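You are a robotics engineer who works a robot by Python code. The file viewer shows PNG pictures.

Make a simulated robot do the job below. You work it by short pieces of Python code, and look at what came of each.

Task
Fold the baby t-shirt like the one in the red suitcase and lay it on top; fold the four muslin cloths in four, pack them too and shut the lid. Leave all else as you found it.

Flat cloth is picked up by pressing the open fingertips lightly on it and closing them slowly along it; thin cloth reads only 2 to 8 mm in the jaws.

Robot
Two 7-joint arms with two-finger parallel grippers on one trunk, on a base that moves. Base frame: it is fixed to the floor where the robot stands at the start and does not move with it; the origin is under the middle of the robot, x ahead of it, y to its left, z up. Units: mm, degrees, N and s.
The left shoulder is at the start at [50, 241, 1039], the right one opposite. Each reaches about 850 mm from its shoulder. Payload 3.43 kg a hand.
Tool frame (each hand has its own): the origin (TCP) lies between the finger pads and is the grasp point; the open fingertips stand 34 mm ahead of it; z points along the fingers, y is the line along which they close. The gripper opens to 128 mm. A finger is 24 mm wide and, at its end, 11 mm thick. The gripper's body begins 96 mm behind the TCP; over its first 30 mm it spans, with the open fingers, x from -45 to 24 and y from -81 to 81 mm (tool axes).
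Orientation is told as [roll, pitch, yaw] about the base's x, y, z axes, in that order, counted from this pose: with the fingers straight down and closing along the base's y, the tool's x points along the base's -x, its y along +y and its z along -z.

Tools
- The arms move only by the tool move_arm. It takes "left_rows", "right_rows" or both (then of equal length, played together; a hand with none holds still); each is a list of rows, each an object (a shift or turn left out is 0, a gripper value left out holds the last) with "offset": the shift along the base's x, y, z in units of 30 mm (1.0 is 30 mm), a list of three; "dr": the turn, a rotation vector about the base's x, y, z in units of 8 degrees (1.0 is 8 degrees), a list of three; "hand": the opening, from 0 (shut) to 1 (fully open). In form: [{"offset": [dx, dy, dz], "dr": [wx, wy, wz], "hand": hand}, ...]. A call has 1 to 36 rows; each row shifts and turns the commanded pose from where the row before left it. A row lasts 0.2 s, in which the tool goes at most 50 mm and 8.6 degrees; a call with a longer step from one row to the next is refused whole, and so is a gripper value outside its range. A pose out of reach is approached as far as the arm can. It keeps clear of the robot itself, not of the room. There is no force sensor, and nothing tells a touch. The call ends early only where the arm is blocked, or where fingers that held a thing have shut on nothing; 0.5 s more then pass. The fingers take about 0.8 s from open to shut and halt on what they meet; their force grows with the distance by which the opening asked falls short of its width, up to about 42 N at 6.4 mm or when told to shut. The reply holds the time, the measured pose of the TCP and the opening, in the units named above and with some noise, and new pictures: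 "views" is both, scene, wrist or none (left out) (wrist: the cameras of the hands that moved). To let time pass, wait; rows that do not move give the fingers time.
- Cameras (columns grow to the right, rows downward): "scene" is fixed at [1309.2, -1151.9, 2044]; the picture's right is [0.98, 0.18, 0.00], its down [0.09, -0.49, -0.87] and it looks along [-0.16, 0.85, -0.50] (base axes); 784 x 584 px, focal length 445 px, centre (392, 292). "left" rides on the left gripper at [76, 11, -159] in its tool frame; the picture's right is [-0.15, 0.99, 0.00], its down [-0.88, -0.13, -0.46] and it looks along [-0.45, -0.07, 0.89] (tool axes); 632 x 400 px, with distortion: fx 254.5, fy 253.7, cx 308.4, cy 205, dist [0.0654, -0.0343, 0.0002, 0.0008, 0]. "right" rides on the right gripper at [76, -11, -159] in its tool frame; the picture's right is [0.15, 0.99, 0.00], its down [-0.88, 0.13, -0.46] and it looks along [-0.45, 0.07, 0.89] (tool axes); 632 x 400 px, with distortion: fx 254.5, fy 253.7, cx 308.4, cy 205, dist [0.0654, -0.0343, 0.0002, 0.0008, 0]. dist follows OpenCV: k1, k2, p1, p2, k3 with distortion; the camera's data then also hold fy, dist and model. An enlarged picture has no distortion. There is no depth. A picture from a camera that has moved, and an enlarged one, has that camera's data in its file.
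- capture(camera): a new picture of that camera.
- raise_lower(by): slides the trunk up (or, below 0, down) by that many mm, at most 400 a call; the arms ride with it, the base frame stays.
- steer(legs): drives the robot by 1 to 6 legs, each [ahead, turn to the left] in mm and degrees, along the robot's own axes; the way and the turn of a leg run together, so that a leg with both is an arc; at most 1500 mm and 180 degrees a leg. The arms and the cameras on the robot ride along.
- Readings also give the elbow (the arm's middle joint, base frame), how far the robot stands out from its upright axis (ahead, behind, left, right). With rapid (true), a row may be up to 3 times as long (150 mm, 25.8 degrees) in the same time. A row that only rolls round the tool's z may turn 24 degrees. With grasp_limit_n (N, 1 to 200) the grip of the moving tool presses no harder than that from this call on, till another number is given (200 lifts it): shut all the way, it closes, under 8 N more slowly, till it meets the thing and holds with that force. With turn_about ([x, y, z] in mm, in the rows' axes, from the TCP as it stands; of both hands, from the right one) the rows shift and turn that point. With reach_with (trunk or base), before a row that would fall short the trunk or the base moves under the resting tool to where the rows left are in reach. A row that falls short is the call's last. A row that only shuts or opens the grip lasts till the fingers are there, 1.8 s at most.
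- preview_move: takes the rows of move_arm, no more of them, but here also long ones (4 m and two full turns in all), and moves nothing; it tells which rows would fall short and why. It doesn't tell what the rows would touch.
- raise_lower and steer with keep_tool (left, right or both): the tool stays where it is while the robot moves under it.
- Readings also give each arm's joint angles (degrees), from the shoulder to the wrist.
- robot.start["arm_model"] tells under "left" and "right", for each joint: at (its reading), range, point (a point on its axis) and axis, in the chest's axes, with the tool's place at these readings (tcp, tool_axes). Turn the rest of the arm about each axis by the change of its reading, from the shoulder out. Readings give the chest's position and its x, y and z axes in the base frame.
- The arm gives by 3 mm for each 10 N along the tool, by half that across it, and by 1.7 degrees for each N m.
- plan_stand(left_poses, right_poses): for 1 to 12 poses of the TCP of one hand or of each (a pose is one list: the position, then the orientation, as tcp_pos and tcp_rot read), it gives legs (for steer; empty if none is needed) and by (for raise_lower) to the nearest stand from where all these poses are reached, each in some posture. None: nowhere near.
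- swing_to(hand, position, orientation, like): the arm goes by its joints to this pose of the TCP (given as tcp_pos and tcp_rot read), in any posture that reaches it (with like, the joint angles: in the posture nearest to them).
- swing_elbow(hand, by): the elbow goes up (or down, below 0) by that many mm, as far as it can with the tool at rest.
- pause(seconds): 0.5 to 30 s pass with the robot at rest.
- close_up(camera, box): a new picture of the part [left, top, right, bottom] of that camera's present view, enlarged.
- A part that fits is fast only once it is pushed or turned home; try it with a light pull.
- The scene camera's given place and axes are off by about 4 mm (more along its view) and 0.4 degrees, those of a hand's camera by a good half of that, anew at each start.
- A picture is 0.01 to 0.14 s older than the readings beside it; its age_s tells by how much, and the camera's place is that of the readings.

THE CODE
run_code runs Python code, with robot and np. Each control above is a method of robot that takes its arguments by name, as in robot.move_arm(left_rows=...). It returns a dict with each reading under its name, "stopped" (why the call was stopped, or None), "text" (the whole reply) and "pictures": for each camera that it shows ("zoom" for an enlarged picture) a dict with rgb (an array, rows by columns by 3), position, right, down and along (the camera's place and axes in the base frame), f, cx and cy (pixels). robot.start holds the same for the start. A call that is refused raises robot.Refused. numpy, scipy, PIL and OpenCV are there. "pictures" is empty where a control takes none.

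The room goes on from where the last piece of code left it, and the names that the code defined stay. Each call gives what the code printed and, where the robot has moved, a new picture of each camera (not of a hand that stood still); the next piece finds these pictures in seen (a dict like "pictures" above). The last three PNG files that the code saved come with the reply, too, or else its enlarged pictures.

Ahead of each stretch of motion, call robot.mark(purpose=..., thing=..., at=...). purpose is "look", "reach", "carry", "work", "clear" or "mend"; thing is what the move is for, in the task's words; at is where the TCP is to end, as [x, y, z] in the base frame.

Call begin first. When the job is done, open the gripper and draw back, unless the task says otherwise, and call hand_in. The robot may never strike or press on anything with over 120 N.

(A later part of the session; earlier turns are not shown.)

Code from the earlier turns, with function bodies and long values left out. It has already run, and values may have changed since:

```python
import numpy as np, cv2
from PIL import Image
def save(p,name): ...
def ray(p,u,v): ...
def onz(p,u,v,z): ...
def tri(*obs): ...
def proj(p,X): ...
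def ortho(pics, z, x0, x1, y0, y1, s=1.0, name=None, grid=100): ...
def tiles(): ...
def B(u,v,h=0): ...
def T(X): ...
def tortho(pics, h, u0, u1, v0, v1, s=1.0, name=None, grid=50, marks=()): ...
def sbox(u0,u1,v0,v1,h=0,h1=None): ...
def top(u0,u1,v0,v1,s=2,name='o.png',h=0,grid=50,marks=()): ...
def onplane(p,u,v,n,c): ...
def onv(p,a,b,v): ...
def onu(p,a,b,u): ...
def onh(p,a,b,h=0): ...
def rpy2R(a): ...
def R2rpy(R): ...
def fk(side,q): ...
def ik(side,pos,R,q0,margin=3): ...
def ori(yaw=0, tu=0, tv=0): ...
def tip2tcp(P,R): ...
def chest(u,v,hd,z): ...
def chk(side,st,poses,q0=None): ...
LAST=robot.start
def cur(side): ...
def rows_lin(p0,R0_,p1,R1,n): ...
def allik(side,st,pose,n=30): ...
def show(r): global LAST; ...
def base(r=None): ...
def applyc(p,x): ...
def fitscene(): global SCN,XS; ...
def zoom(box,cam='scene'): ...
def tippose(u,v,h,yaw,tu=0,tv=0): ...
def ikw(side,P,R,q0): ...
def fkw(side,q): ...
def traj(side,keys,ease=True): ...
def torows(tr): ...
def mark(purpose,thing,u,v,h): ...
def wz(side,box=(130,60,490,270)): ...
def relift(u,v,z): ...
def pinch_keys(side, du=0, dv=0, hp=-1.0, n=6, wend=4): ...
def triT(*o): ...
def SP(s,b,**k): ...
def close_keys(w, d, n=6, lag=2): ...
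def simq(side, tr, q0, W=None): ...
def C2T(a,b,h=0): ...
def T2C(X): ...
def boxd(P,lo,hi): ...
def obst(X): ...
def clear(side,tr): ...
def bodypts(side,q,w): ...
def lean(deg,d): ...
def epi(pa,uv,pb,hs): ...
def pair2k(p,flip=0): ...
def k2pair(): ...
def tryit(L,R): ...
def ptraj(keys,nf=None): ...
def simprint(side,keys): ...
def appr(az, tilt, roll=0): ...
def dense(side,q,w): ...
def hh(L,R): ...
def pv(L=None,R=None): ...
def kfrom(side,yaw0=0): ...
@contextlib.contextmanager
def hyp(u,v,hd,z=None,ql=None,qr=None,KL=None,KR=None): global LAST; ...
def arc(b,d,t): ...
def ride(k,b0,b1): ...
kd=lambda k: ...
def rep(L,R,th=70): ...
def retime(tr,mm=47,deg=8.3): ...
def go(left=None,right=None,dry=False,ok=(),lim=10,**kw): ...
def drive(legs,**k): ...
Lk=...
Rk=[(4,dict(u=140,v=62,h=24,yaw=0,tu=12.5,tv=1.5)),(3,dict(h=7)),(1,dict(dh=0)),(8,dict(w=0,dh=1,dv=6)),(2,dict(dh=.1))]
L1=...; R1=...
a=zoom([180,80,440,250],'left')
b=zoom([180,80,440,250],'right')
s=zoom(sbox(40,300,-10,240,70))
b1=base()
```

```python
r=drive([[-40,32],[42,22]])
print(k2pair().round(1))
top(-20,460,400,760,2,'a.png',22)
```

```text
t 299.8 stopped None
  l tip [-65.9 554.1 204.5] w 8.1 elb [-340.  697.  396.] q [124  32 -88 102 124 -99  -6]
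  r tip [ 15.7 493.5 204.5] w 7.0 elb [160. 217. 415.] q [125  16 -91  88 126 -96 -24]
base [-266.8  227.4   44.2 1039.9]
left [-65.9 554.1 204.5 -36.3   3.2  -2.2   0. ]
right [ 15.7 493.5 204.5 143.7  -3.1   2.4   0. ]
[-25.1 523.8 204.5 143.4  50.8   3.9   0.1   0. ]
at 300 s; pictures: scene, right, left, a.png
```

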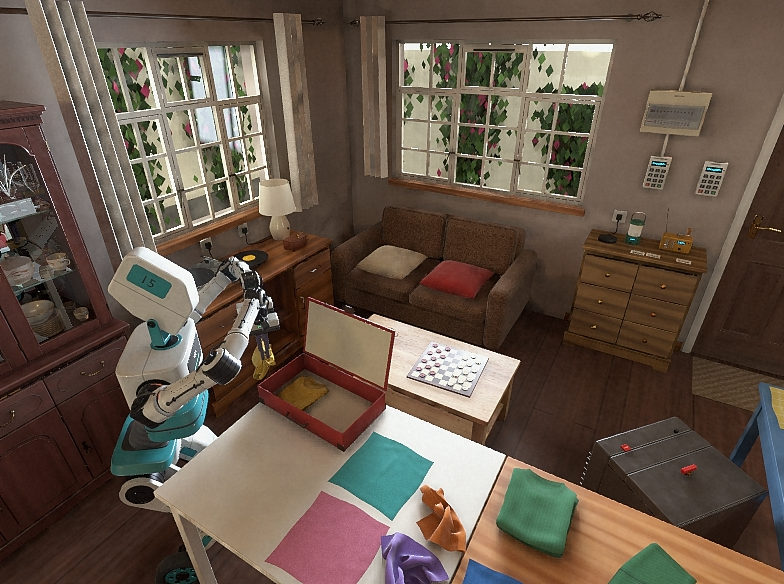

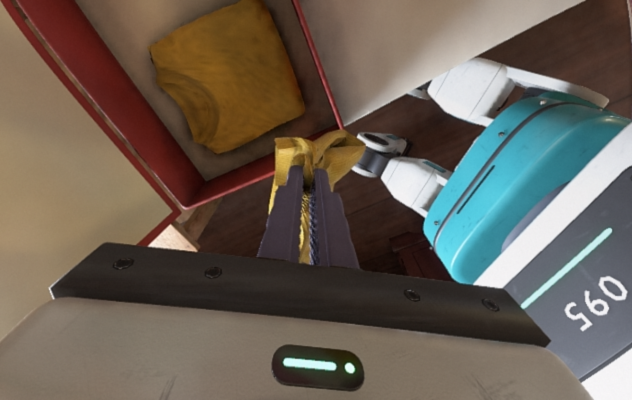

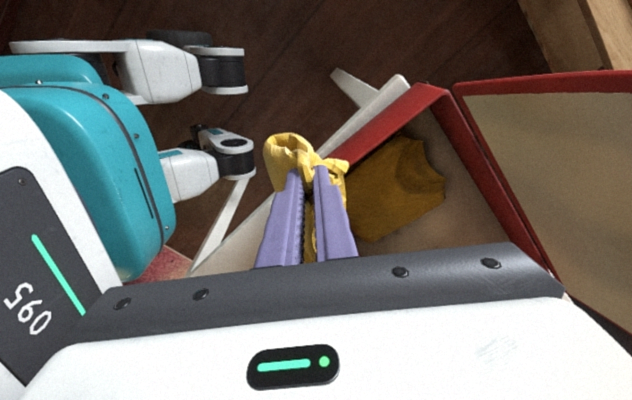

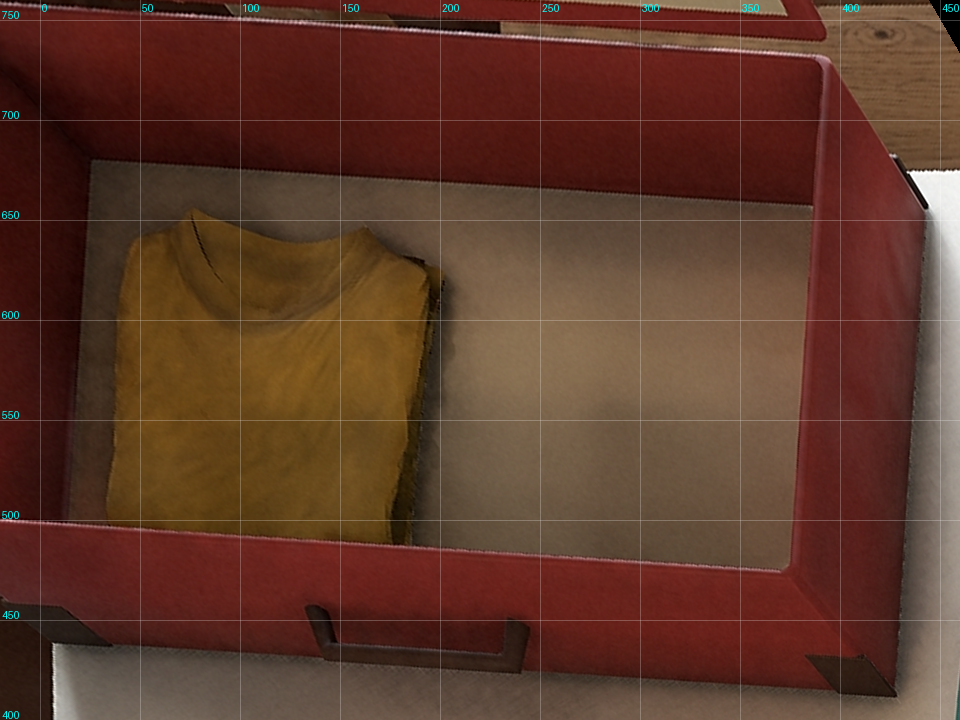

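```python
b=zoom([110,0,370,170],'right');tortho(b,22,-20,260,440,720,3,'a.png',grid=20)
b2=zoom([230,100,400,210],'right');a2=zoom([230,100,400,210],'left')
s=zoom([220,320,320,400])
Image.fromarray(np.vstack([a2['rgb'],b2['rgb']])).save('b.png');Image.fromarray(s['rgb']).save('c.png')
```

```text
at 300 s; pictures: a.png, b.png, c.png
```

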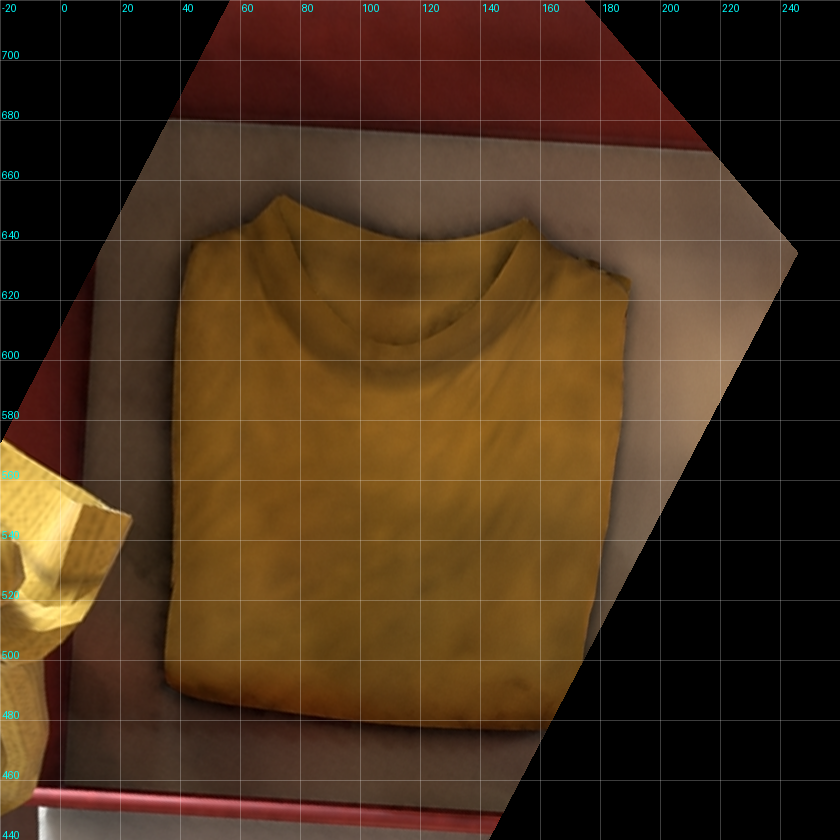

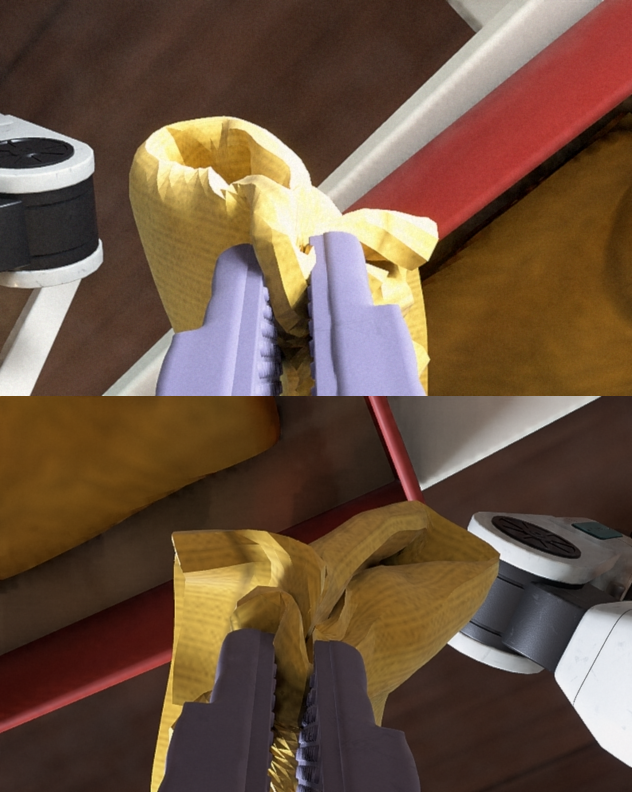

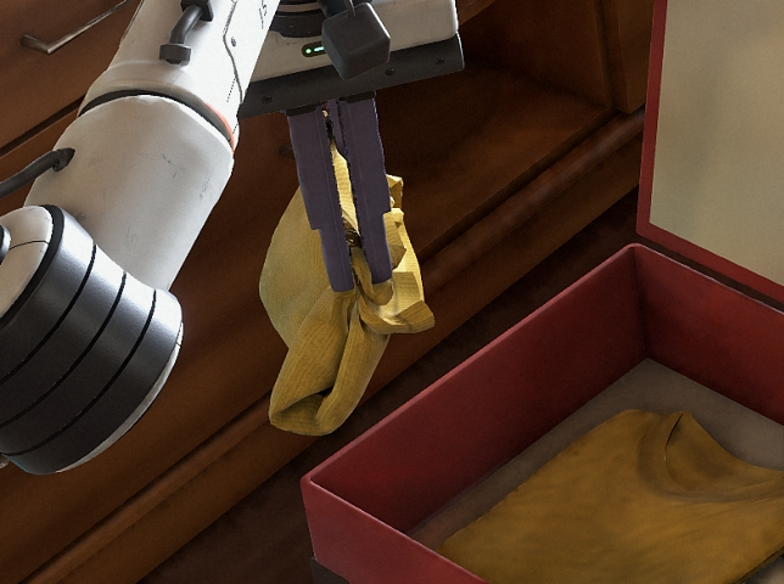

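```python
L2,R2=ptraj([(7,dict(u=95,v=536,h=190,phi=172,splay=3,tilt=0)),(5,dict(u=105,v=538,h=104,phi=176)),(6,dict(u=107,v=569,h=40,tilt=-4)),(2,dict(v=571,h=35,tilt=-3))])
rep(L2,R2)
r=go(L2[:13],R2[:13])
a=zoom([160,60,460,260],'left');b=zoom([160,60,460,260],'right')
Image.fromarray(np.vstack([a['rgb'],b['rgb']])).save('b.png')
s=zoom([250,340,360,425]);Image.fromarray(s['rgb']).save('c.png')
```

```text
left {'wall': (36, 'finger', 19), 'lid': (54, 'body', 20)} err 0 minq2 12 [ 110.   16. -105.   86.  111.  -79.   18.] [-240.  684.  337.] [ 56. 575.  35.  -4.   3.  -3.   0.]
right {'lid': (55, 'body', 19)} err 0 minq2 8 [102.   9. -99.  60. 107. -92. -82.] [175. 280. 300.] [158. 567.  35. 176.  -3.  -3.   0.]
gap [30 29 28 28 27 26 26 25 25 25 25 25 25 25 25 25 25 25 25 25 25]
left clearance {'wall': (42, 'finger', 12)} end q [ 117.   13. -101.   87.  116.  -85.   23.] elb [-236.  661.  377.] ikerr 0
t 302.6 stopped None
  l tip [ 54.3 541.4 103.9] w 8.1 elb [-235.  661.  377.] q [ 117   12 -101   86  115  -85   23]
  r tip [155.4 534.  103.6] w 7.0 elb [194. 237. 336.] q [109  17 -96  72 110 -96 -77]
  err l [-0.  -0.1 -0.1 -0.1 -0.1  0. ]
  err r [-0.3 -0.4 -0.4  0.1  0.1 -0.2]
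at 304 s; pictures: scene, right, left, b.png, c.png
```

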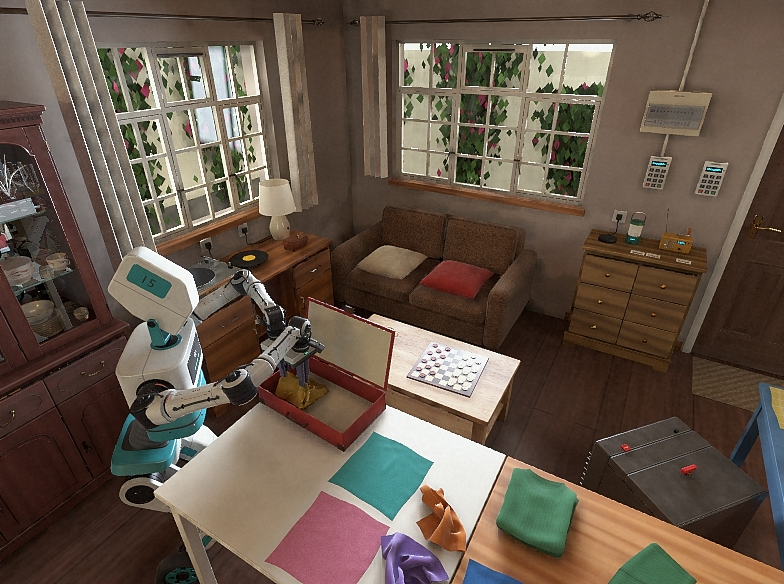

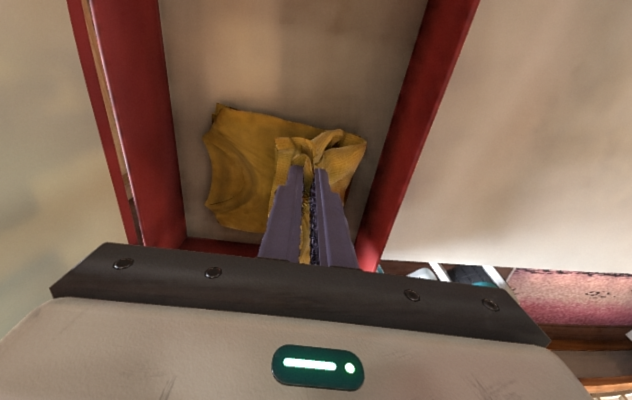

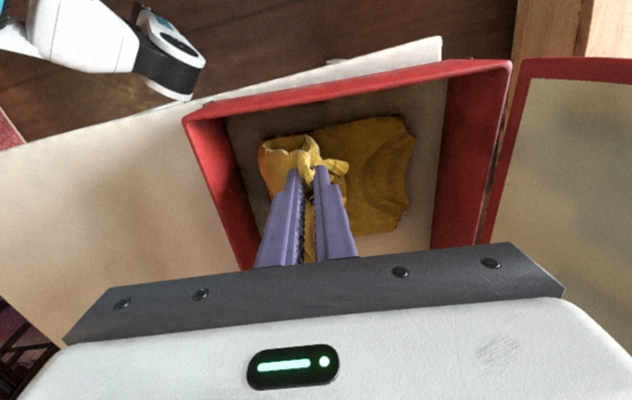

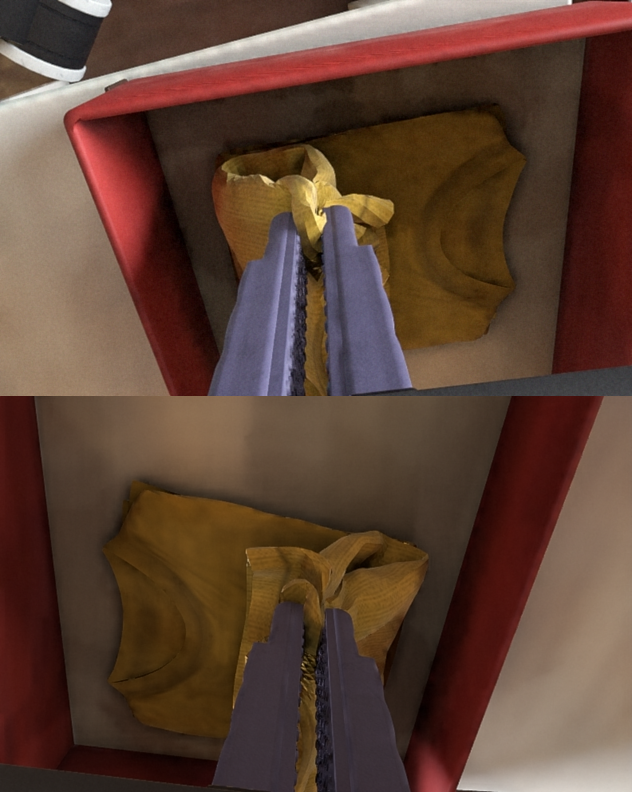

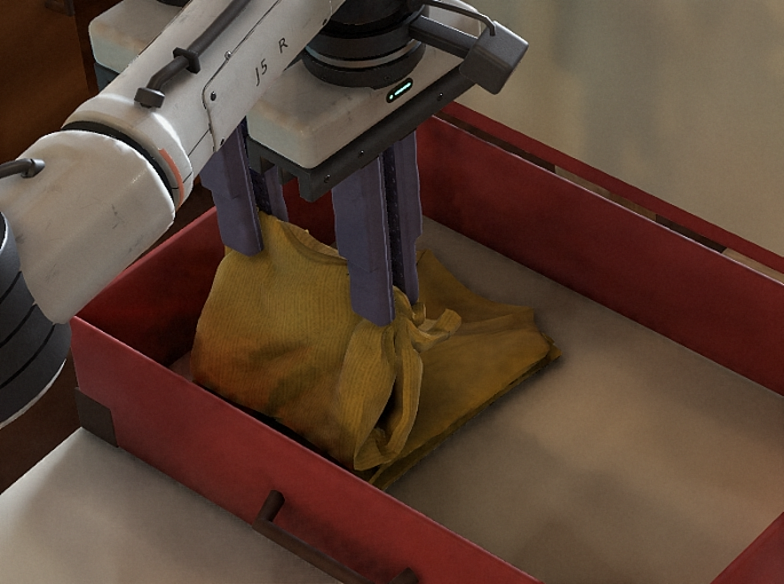

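```python
L2,R2=ptraj([(4,dict(u=107,v=560,h=74,tilt=-2)),(4,dict(u=108,v=572,h=44,tilt=-3)),(2,dict(v=573,h=35,tilt=-2))])
r=go(L2,R2)
a=zoom([160,60,460,260],'left');b=zoom([160,60,460,260],'right')
Image.fromarray(np.vstack([a['rgb'],b['rgb']])).save('b.png')
s=zoom([250,340,360,425]);Image.fromarray(s['rgb']).save('c.png')
o1=tortho(a,35,0,110,440,680,3,'o.png',grid=20);i1=Image.open('o.png').copy();o2=tortho(b,35,110,220,440,680,3,'o.png',grid=20);i2=Image.open('o.png').copy()
Image.fromarray(np.hstack([np.array(i1),np.array(i2)])).save('a.png')
```

```text
left clearance {'wall': (37, 'finger', 10)} end q [ 110.   16. -105.   86.  111.  -79.   18.] elb [-239.  683.  338.] ikerr 0
t 308.0 stopped None
  l tip [ 57.4 576.4  38.8] w 8.1 elb [-240.  683.  339.] q [ 110   16 -105   86  111  -79   18]
  r tip [157.6 569.5  40.2] w 7.0 elb [178. 278. 299.] q [102  10 -97  61 106 -92 -82]
  err l [ 0.1 -0.1  3.8 -0.2  0.2 -0.2]
  err r [-1.1  0.1  5.2  0.2  0.   0.1]
at 308 s; pictures: scene, right, left, c.png, o.png, a.png
```

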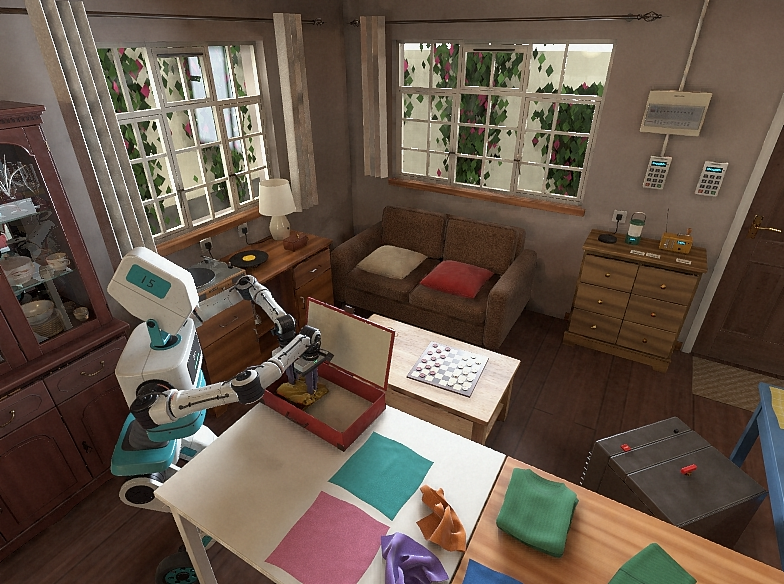

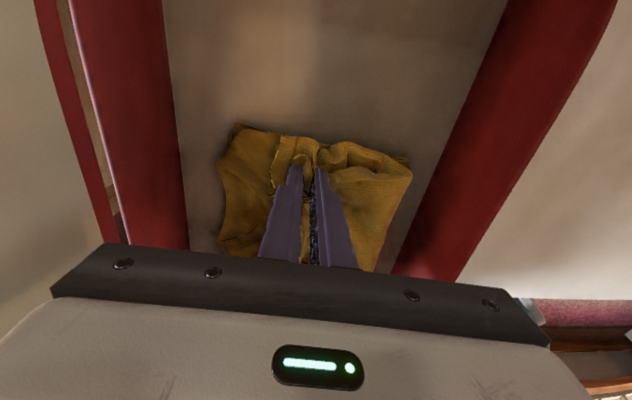

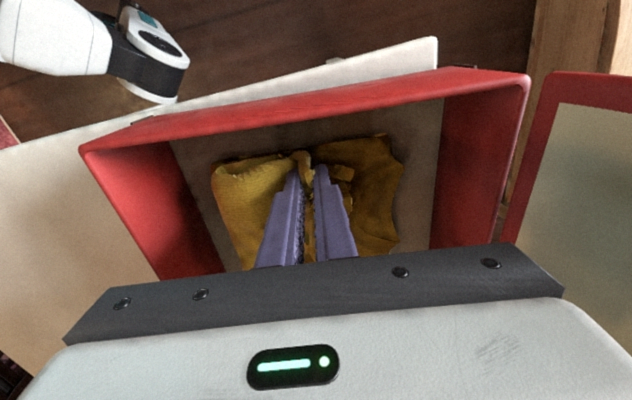

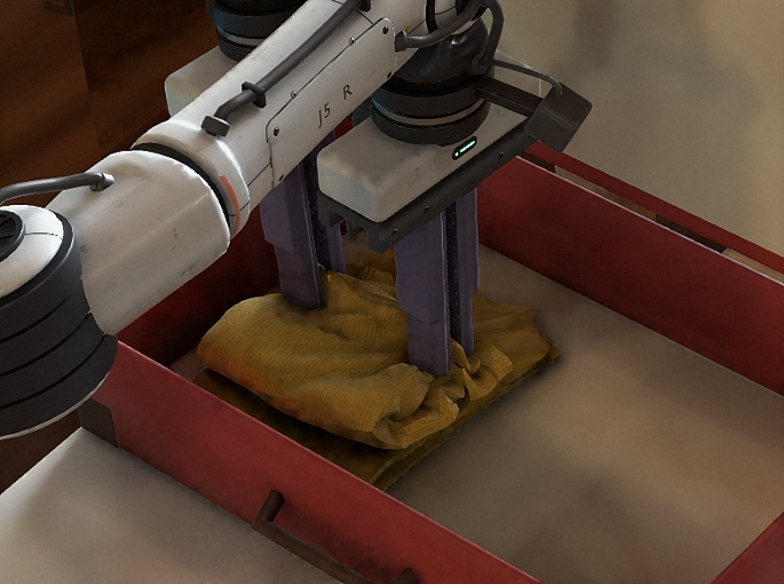

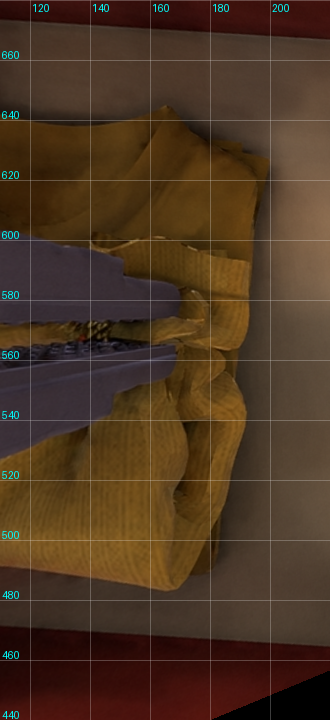

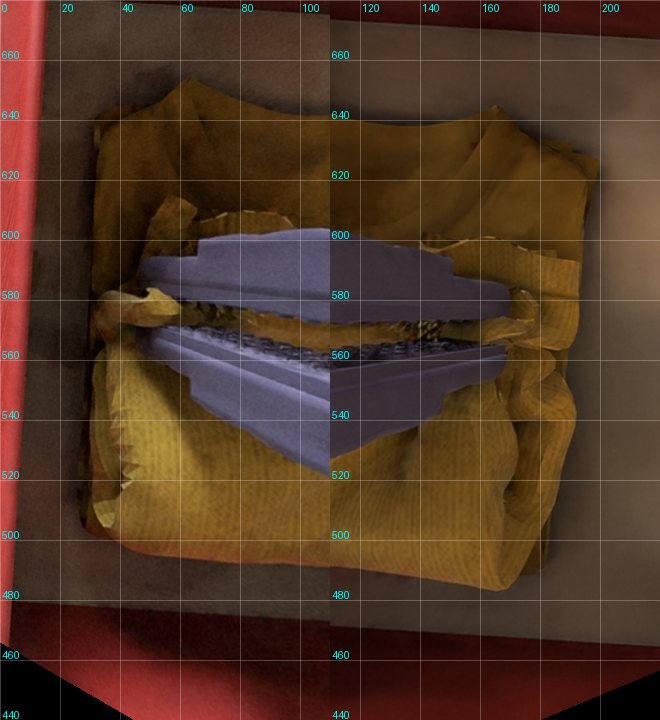

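```python
def unp(h):
    ks=[(1,dict(h=h))]
    for i in range(1,10):
        k=dict(w=min(62,9+53*i/8))
        if i>1:k.update(dv=26/8,du=1.8/8)
        ks.append((1,k))
    return ks+[(1,dict(dh=0))]
mark('clear','baby t-shirt',108,600,39)
r=go(unp(38.3),unp(39.3))
a=zoom([160,60,460,260],'left');b=zoom([160,60,460,260],'right')
s=zoom([250,340,360,425]);Image.fromarray(s['rgb']).save('c.png')
Image.fromarray(np.vstack([a['rgb'],b['rgb']])).save('b.png')
```

```text
left clearance {'wall': (37, 'finger', 0), 'lid': (30, 'body', 11)} end q [ 109.   17. -105.   83.  111.  -80.   14.] elb [-245.  686.  336.] ikerr 0
right clearance {'wall': (42, 'finger', 11), 'lid': (31, 'body', 10)} end q [101.   3. -97.  49. 106. -94. -86.] elb [154. 304. 295.] ikerr 0
t 315.8 stopped None
  l tip [ 58.7 602.9  39.1] w 61.8 elb [-245.  688.  334.] q [ 109   17 -105   83  111  -80   14]
  r tip [160.7 595.7  39.3] w 62.1 elb [155. 305. 293.] q [100   3 -97  49 105 -94 -86]
  err l [-0.4  0.3  0.8 -0.1  0.1 -0.1]
  err r [ 0.2  0.3 -0.  -0.  -0.2 -0.1]
at 316 s; pictures: scene, right, left, c.png, b.png
```

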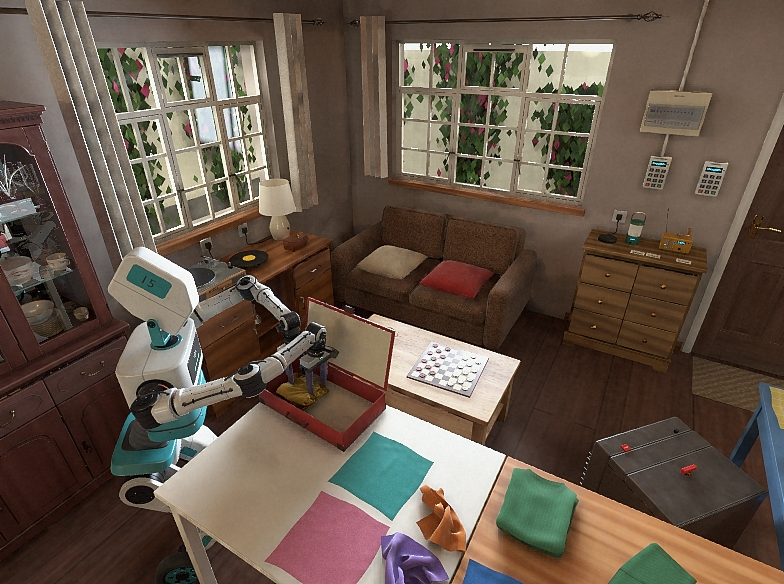

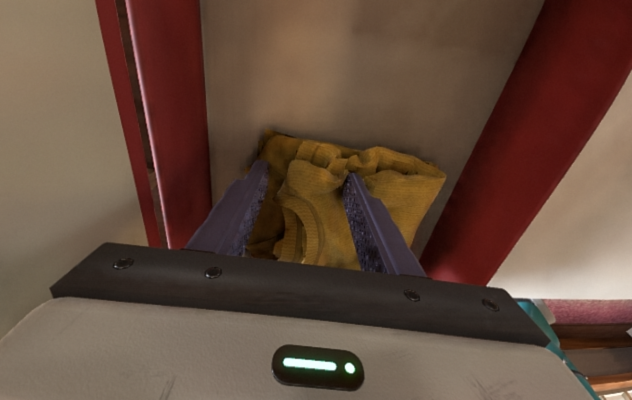

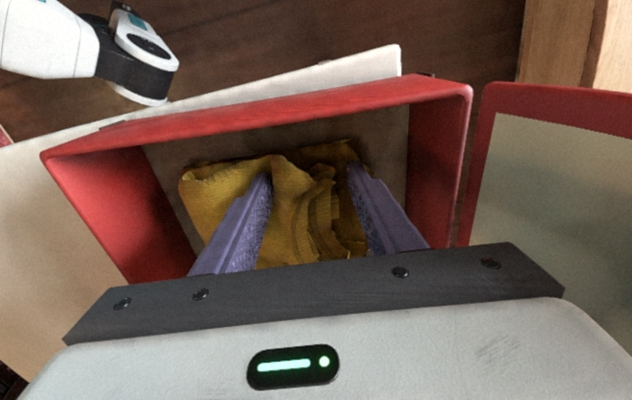

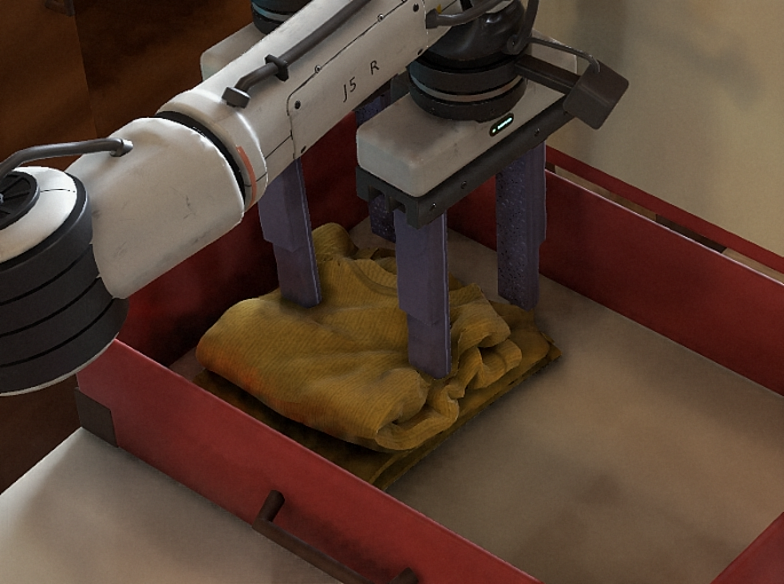

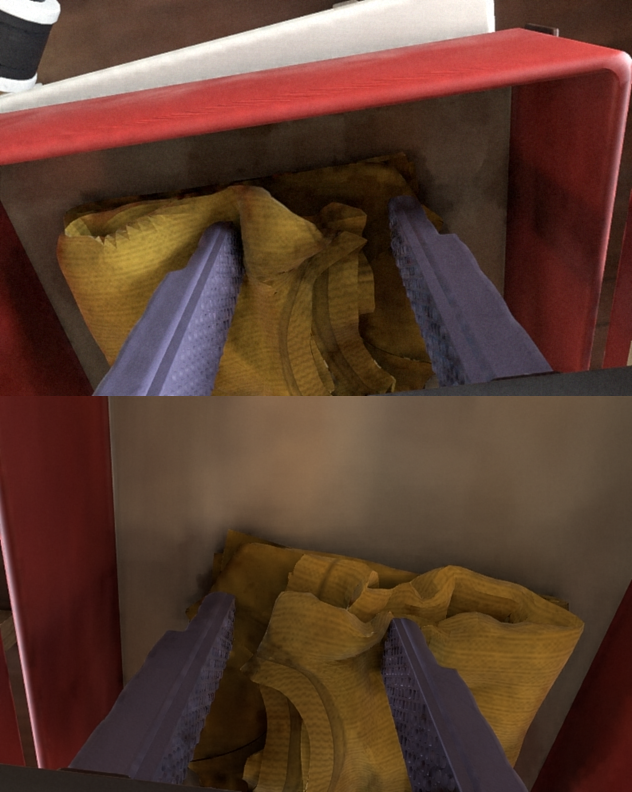

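```python
a=zoom([170,110,400,290],'left');b=zoom([230,110,460,290],'right')
tortho(a,45,10,210,460,680,4,'a.png',grid=20);tortho(b,45,10,210,460,680,4,'b.png',grid=20)
s=zoom([268,368,338,420]);Image.fromarray(s['rgb']).save('c.png')
```

```text
at 316 s; pictures: a.png, b.png, c.png
```

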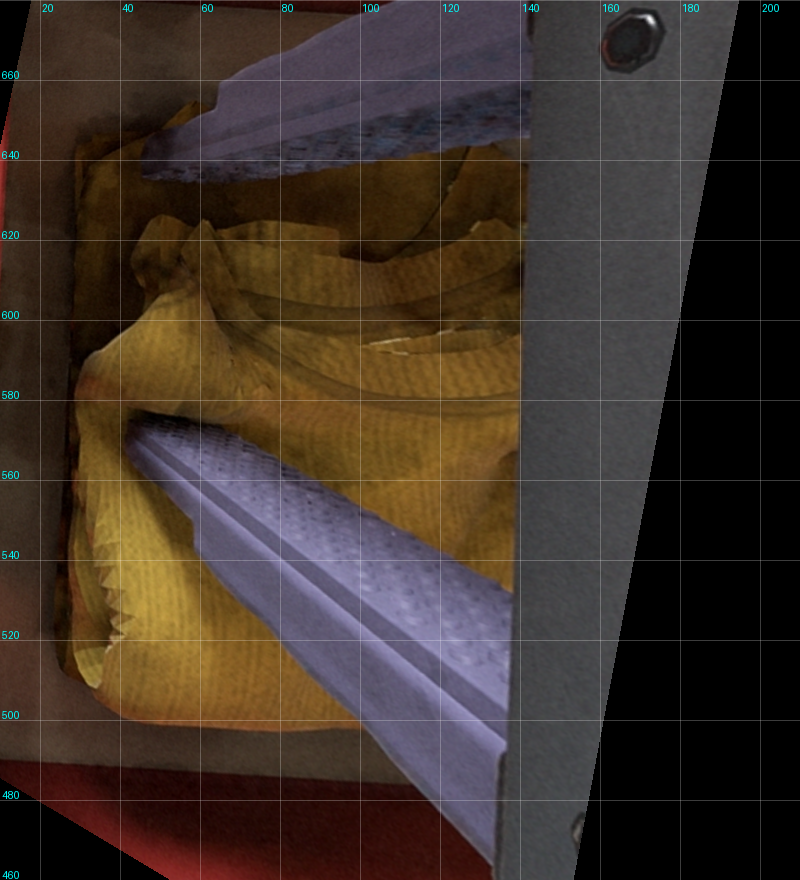

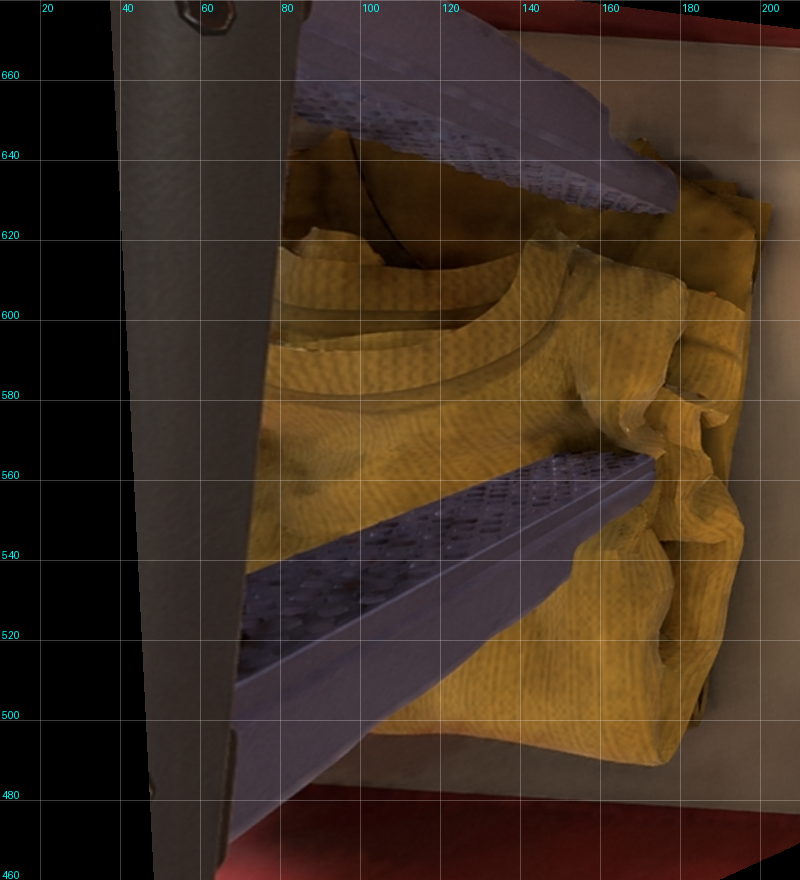

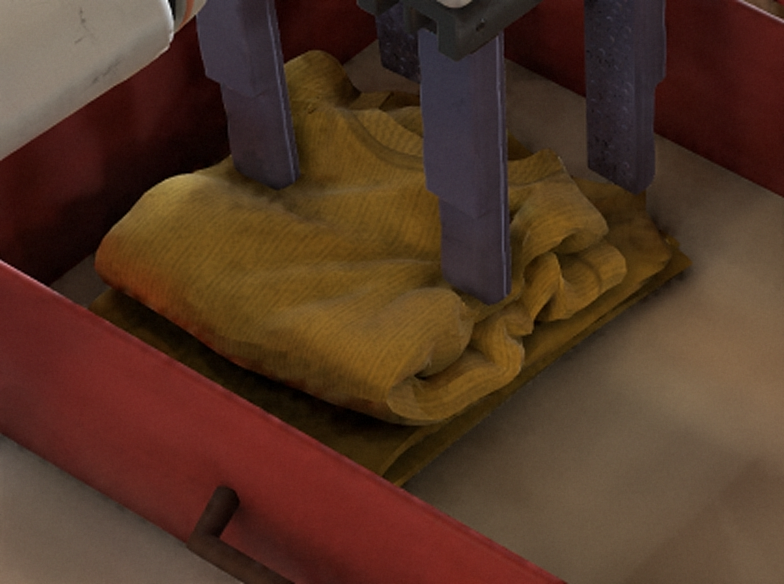

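```python
Lk=[(4,dict(h=78,dv=-2)),(4,dict(u=56,v=608,h=76,w=0,tv=0))]
Rk=[(4,dict(h=78,dv=-2)),(4,dict(u=174,v=596,h=76,w=0,tv=0,tu=-3))]
go(Lk,Rk,dry=True);hh(Lk,Rk)
mark('mend','baby t-shirt',174,596,40)
r=go(Lk,Rk)
a=zoom([170,80,400,260],'left');b=zoom([230,80,460,260],'right')
tortho(a,42,10,210,460,680,4,'a.png',grid=20);tortho(b,42,10,210,460,680,4,'b.png',grid=20)
s=zoom([268,368,338,420]);Image.fromarray(s['rgb']).save('c.png')
```

```text
left clearance {'wall': (36, 'finger', 8), 'lid': (30, 'body', 0)} end q [ 113.   17. -104.   82.  112.  -84.   14.] elb [-249.  682.  354.] ikerr 0
right clearance {'wall': (42, 'finger', 0), 'lid': (31, 'body', 0)} end q [103.   4. -95.  47. 106. -96. -88.] elb [155. 299. 310.] ikerr 0
left rows 8 max step 13 mm 0.7 deg
right rows 8 max step 13 mm 0.6 deg
PREVIEW: every row is in reach
gap [25 25 25 25 25 28 33 39 42]
left clearance {'wall': (36, 'finger', 8), 'lid': (30, 'body', 0)} end q [ 113.   17. -104.   82.  112.  -84.   14.] elb [-249.  682.  354.] ikerr 0
right clearance {'wall': (42, 'finger', 0), 'lid': (31, 'body', 0)} end q [103.   4. -95.  47. 106. -96. -88.] elb [155. 299. 310.] ikerr 0
t 317.9 stopped None
  l tip [ 55.1 608.5  76.3] w 0.0 elb [-250.  684.  352.] q [ 112   17 -103   82  111  -85   14]
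  r tip [174.7 597.1  75.3] w 0.0 elb [154. 301. 311.] q [104   4 -96  47 106 -96 -89]
  err l [-0.9  0.5  0.3 -0.1 -0.1 -0.3]
  err r [ 0.7  1.1 -0.7  0.   0.1 -0.1]
at 318 s; pictures: scene, right, left, a.png, b.png, c.png
```

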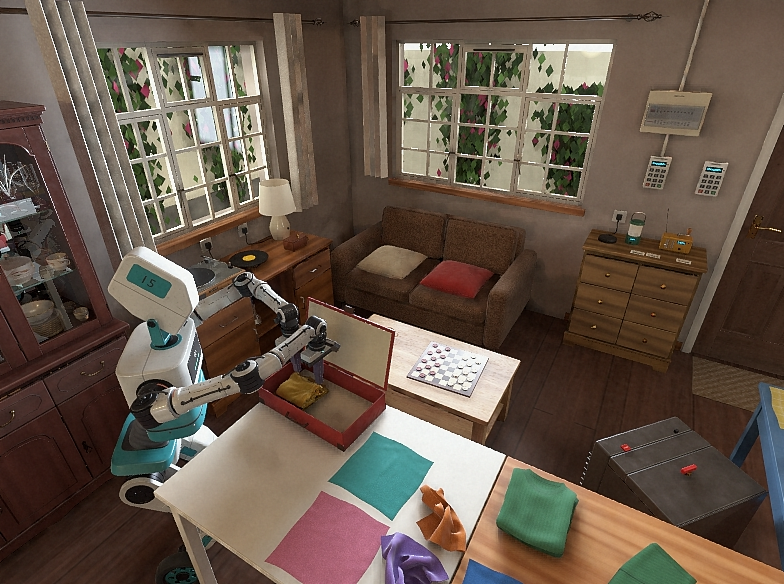

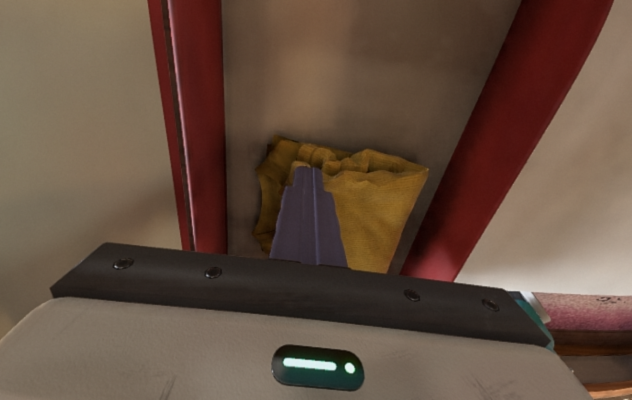

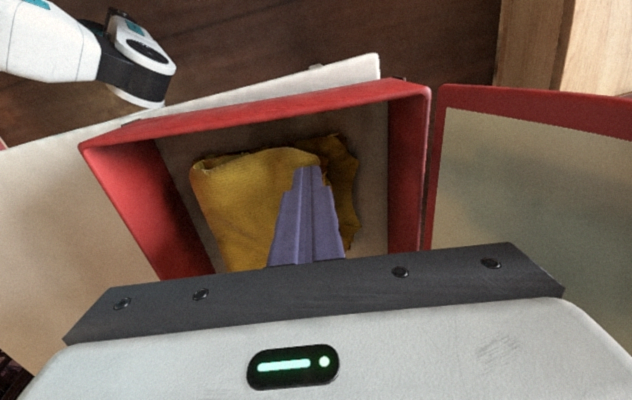

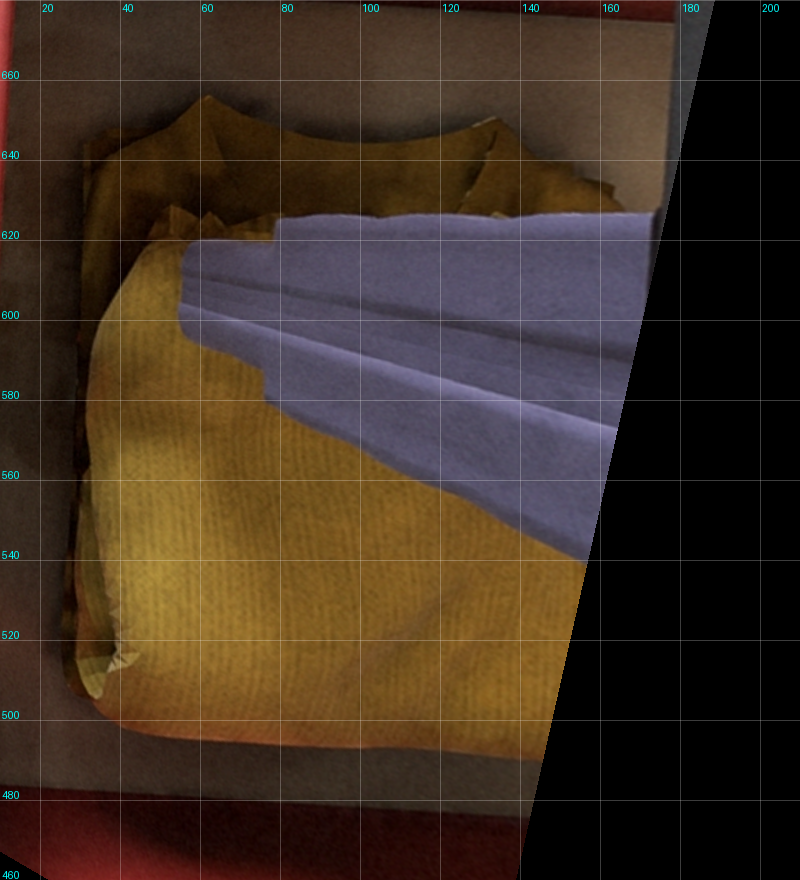

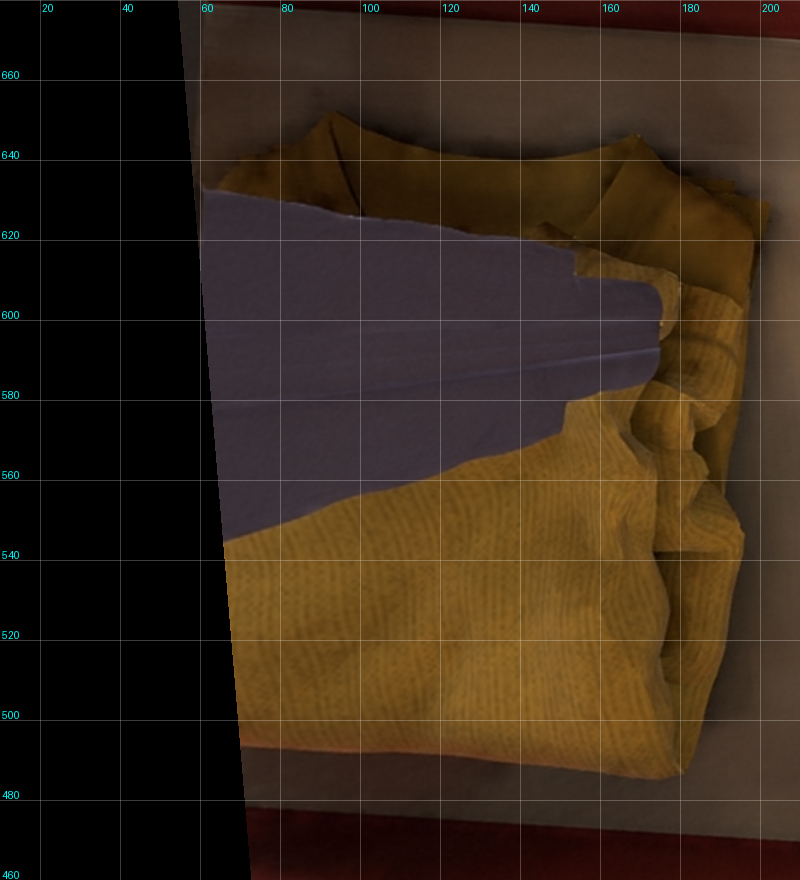

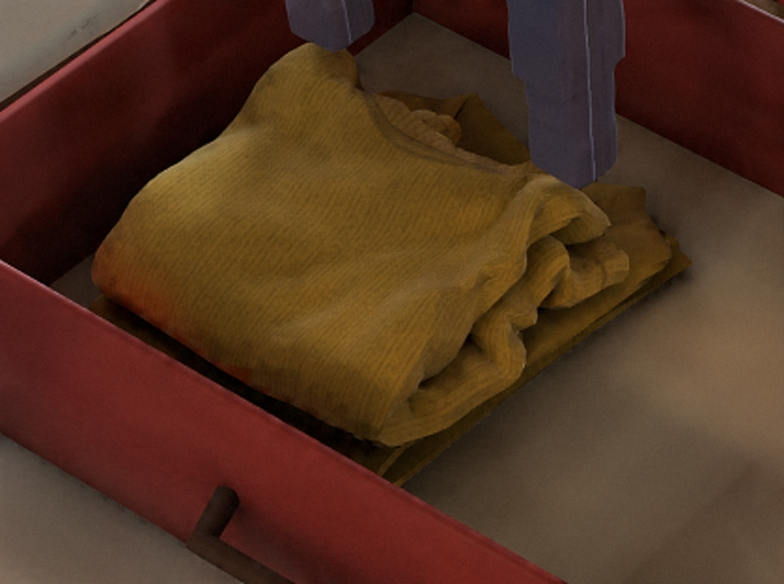

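```python
Lk=[(3,dict(u=56,v=622,h=58,tv=10,tu=2)),(4,dict(v=623,h=37,tv=13))]
Rk=[(3,dict(u=178,v=605,h=58,tv=10,tu=-5)),(4,dict(v=606,h=37,tv=13))]
pv(Lk+[(6,dict(dv=35,du=2))],Rk+[(6,dict(dv=40,du=3))])
r=go(Lk,Rk)
a=zoom([190,90,420,250],'left');b=zoom([200,90,430,250],'right')
Image.fromarray(np.vstack([a['rgb'],b['rgb']])).save('b.png')
s=zoom([268,368,338,420]);Image.fromarray(s['rgb']).save('c.png')
```

```text
idx [ 1  2  3  4  5  6  7  8  9 10 11 12 13]
every row is in reach
left {'wall': (25, 'finger', 13), 'lid': (15, 'body', 13)} ikerr 0.0 q [ 112.   15. -110.   84.  100.  -82.   17.]
right {'wall': (30, 'finger', 13), 'lid': (18, 'body', 13)} ikerr 0.0 q [ 98.   8. -94.  52. 104. -80. -88.]
left clearance {'wall': (34, 'finger', 6), 'lid': (39, 'body', 0)} end q [ 113.   12. -109.   88.  101.  -82.   23.] elb [-229.  668.  356.] ikerr 0
right clearance {'lid': (43, 'body', 0)} end q [ 99.  17. -95.  67. 103. -78. -82.] elb [202. 245. 287.] ikerr 0
t 319.5 stopped None
  l tip [ 55.4 623.2  37. ] w 0.0 elb [-230.  668.  357.] q [ 114   13 -110   88  102  -81   23]
  r tip [178.2 607.1  37.8] w 0.0 elb [201. 246. 288.] q [100  17 -95  67 104 -78 -83]
  err l [-0.6  0.2 -0.  -0.2  0.2 -0. ]
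  err r [ 0.2  1.1  0.8  0.1 -0.3  0.1]
at 320 s; pictures: scene, right, left, b.png, c.png
```

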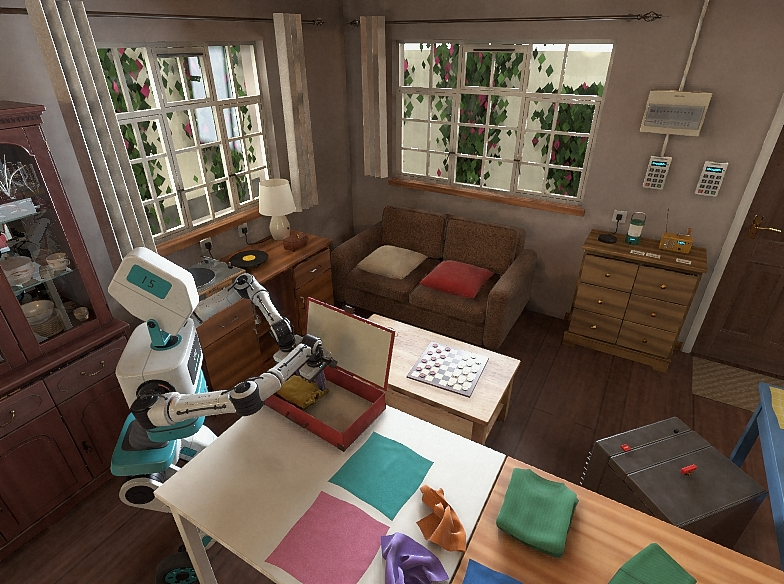

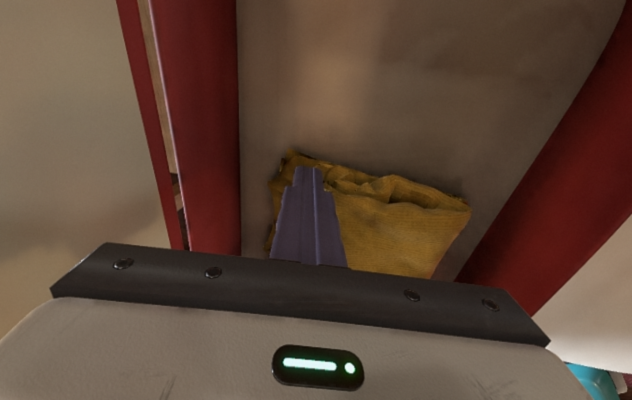

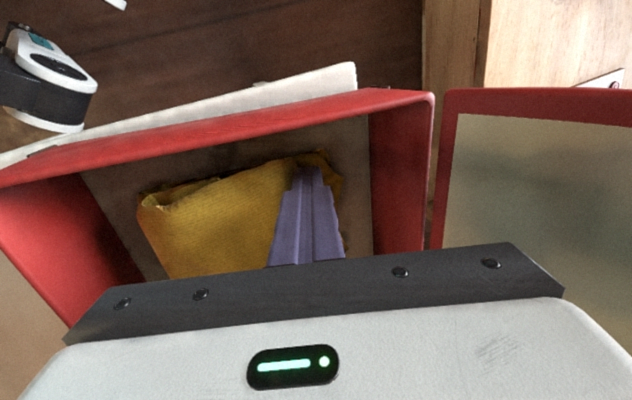

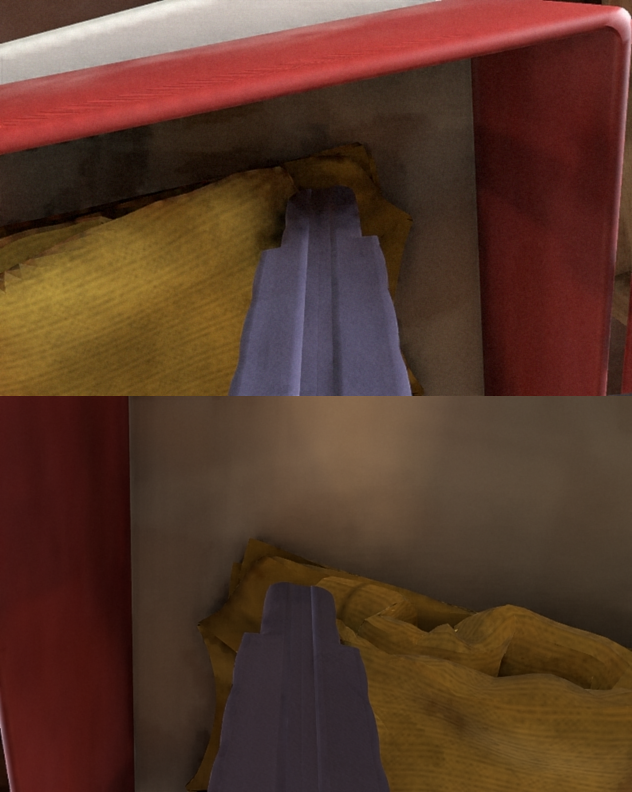

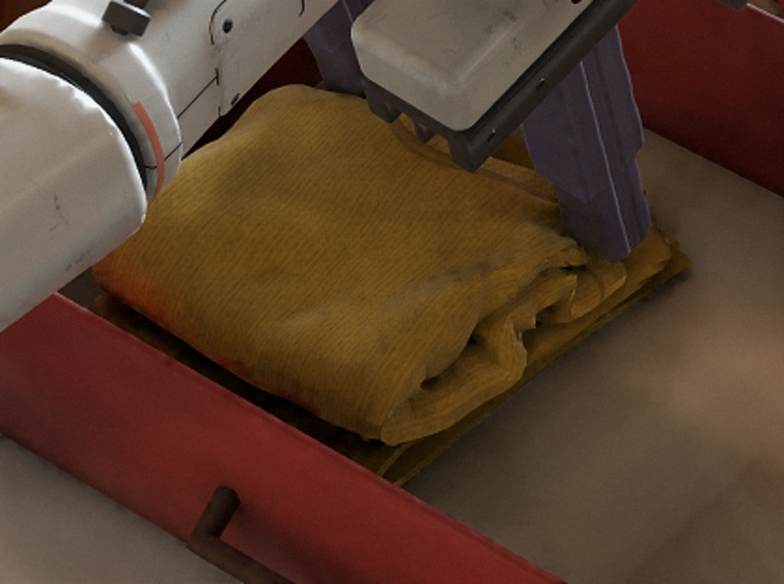

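```python
Lk=[(1,dict(h=34.2)),(5,dict(dv=16,du=0,tv=15))]
Rk=[(1,dict(h=35.8)),(5,dict(dv=20,du=1,tv=15))]
r=go(Lk,Rk)
a=zoom([170,90,420,260],'left');b=zoom([200,90,450,260],'right')
Image.fromarray(np.vstack([a['rgb'],b['rgb']])).save('b.png')
s=zoom([268,368,338,420]);Image.fromarray(s['rgb']).save('c.png')
```

```text
left clearance {'wall': (34, 'finger', 6), 'lid': (38, 'body', 6)} end q [ 114.   13. -111.   87.  100.  -81.   22.] elb [-231.  668.  356.] ikerr 0
right clearance {'lid': (42, 'body', 6)} end q [ 99.  15. -95.  64. 103. -76. -84.] elb [196. 256. 284.] ikerr 0
t 321.3 stopped None
  l tip [ 55.6 639.4  34. ] w 0.0 elb [-231.  669.  355.] q [ 114   13 -111   87  100  -81   22]
  r tip [179.2 626.9  35.3] w 0.0 elb [196. 257. 283.] q [ 99  15 -94  63 103 -76 -84]
  err l [-0.4  0.4 -0.2 -0.2 -0.1 -0.2]
  err r [ 0.2  0.9 -0.5  0.1  0.   0. ]
at 321 s; pictures: scene, right, left, b.png, c.png
```

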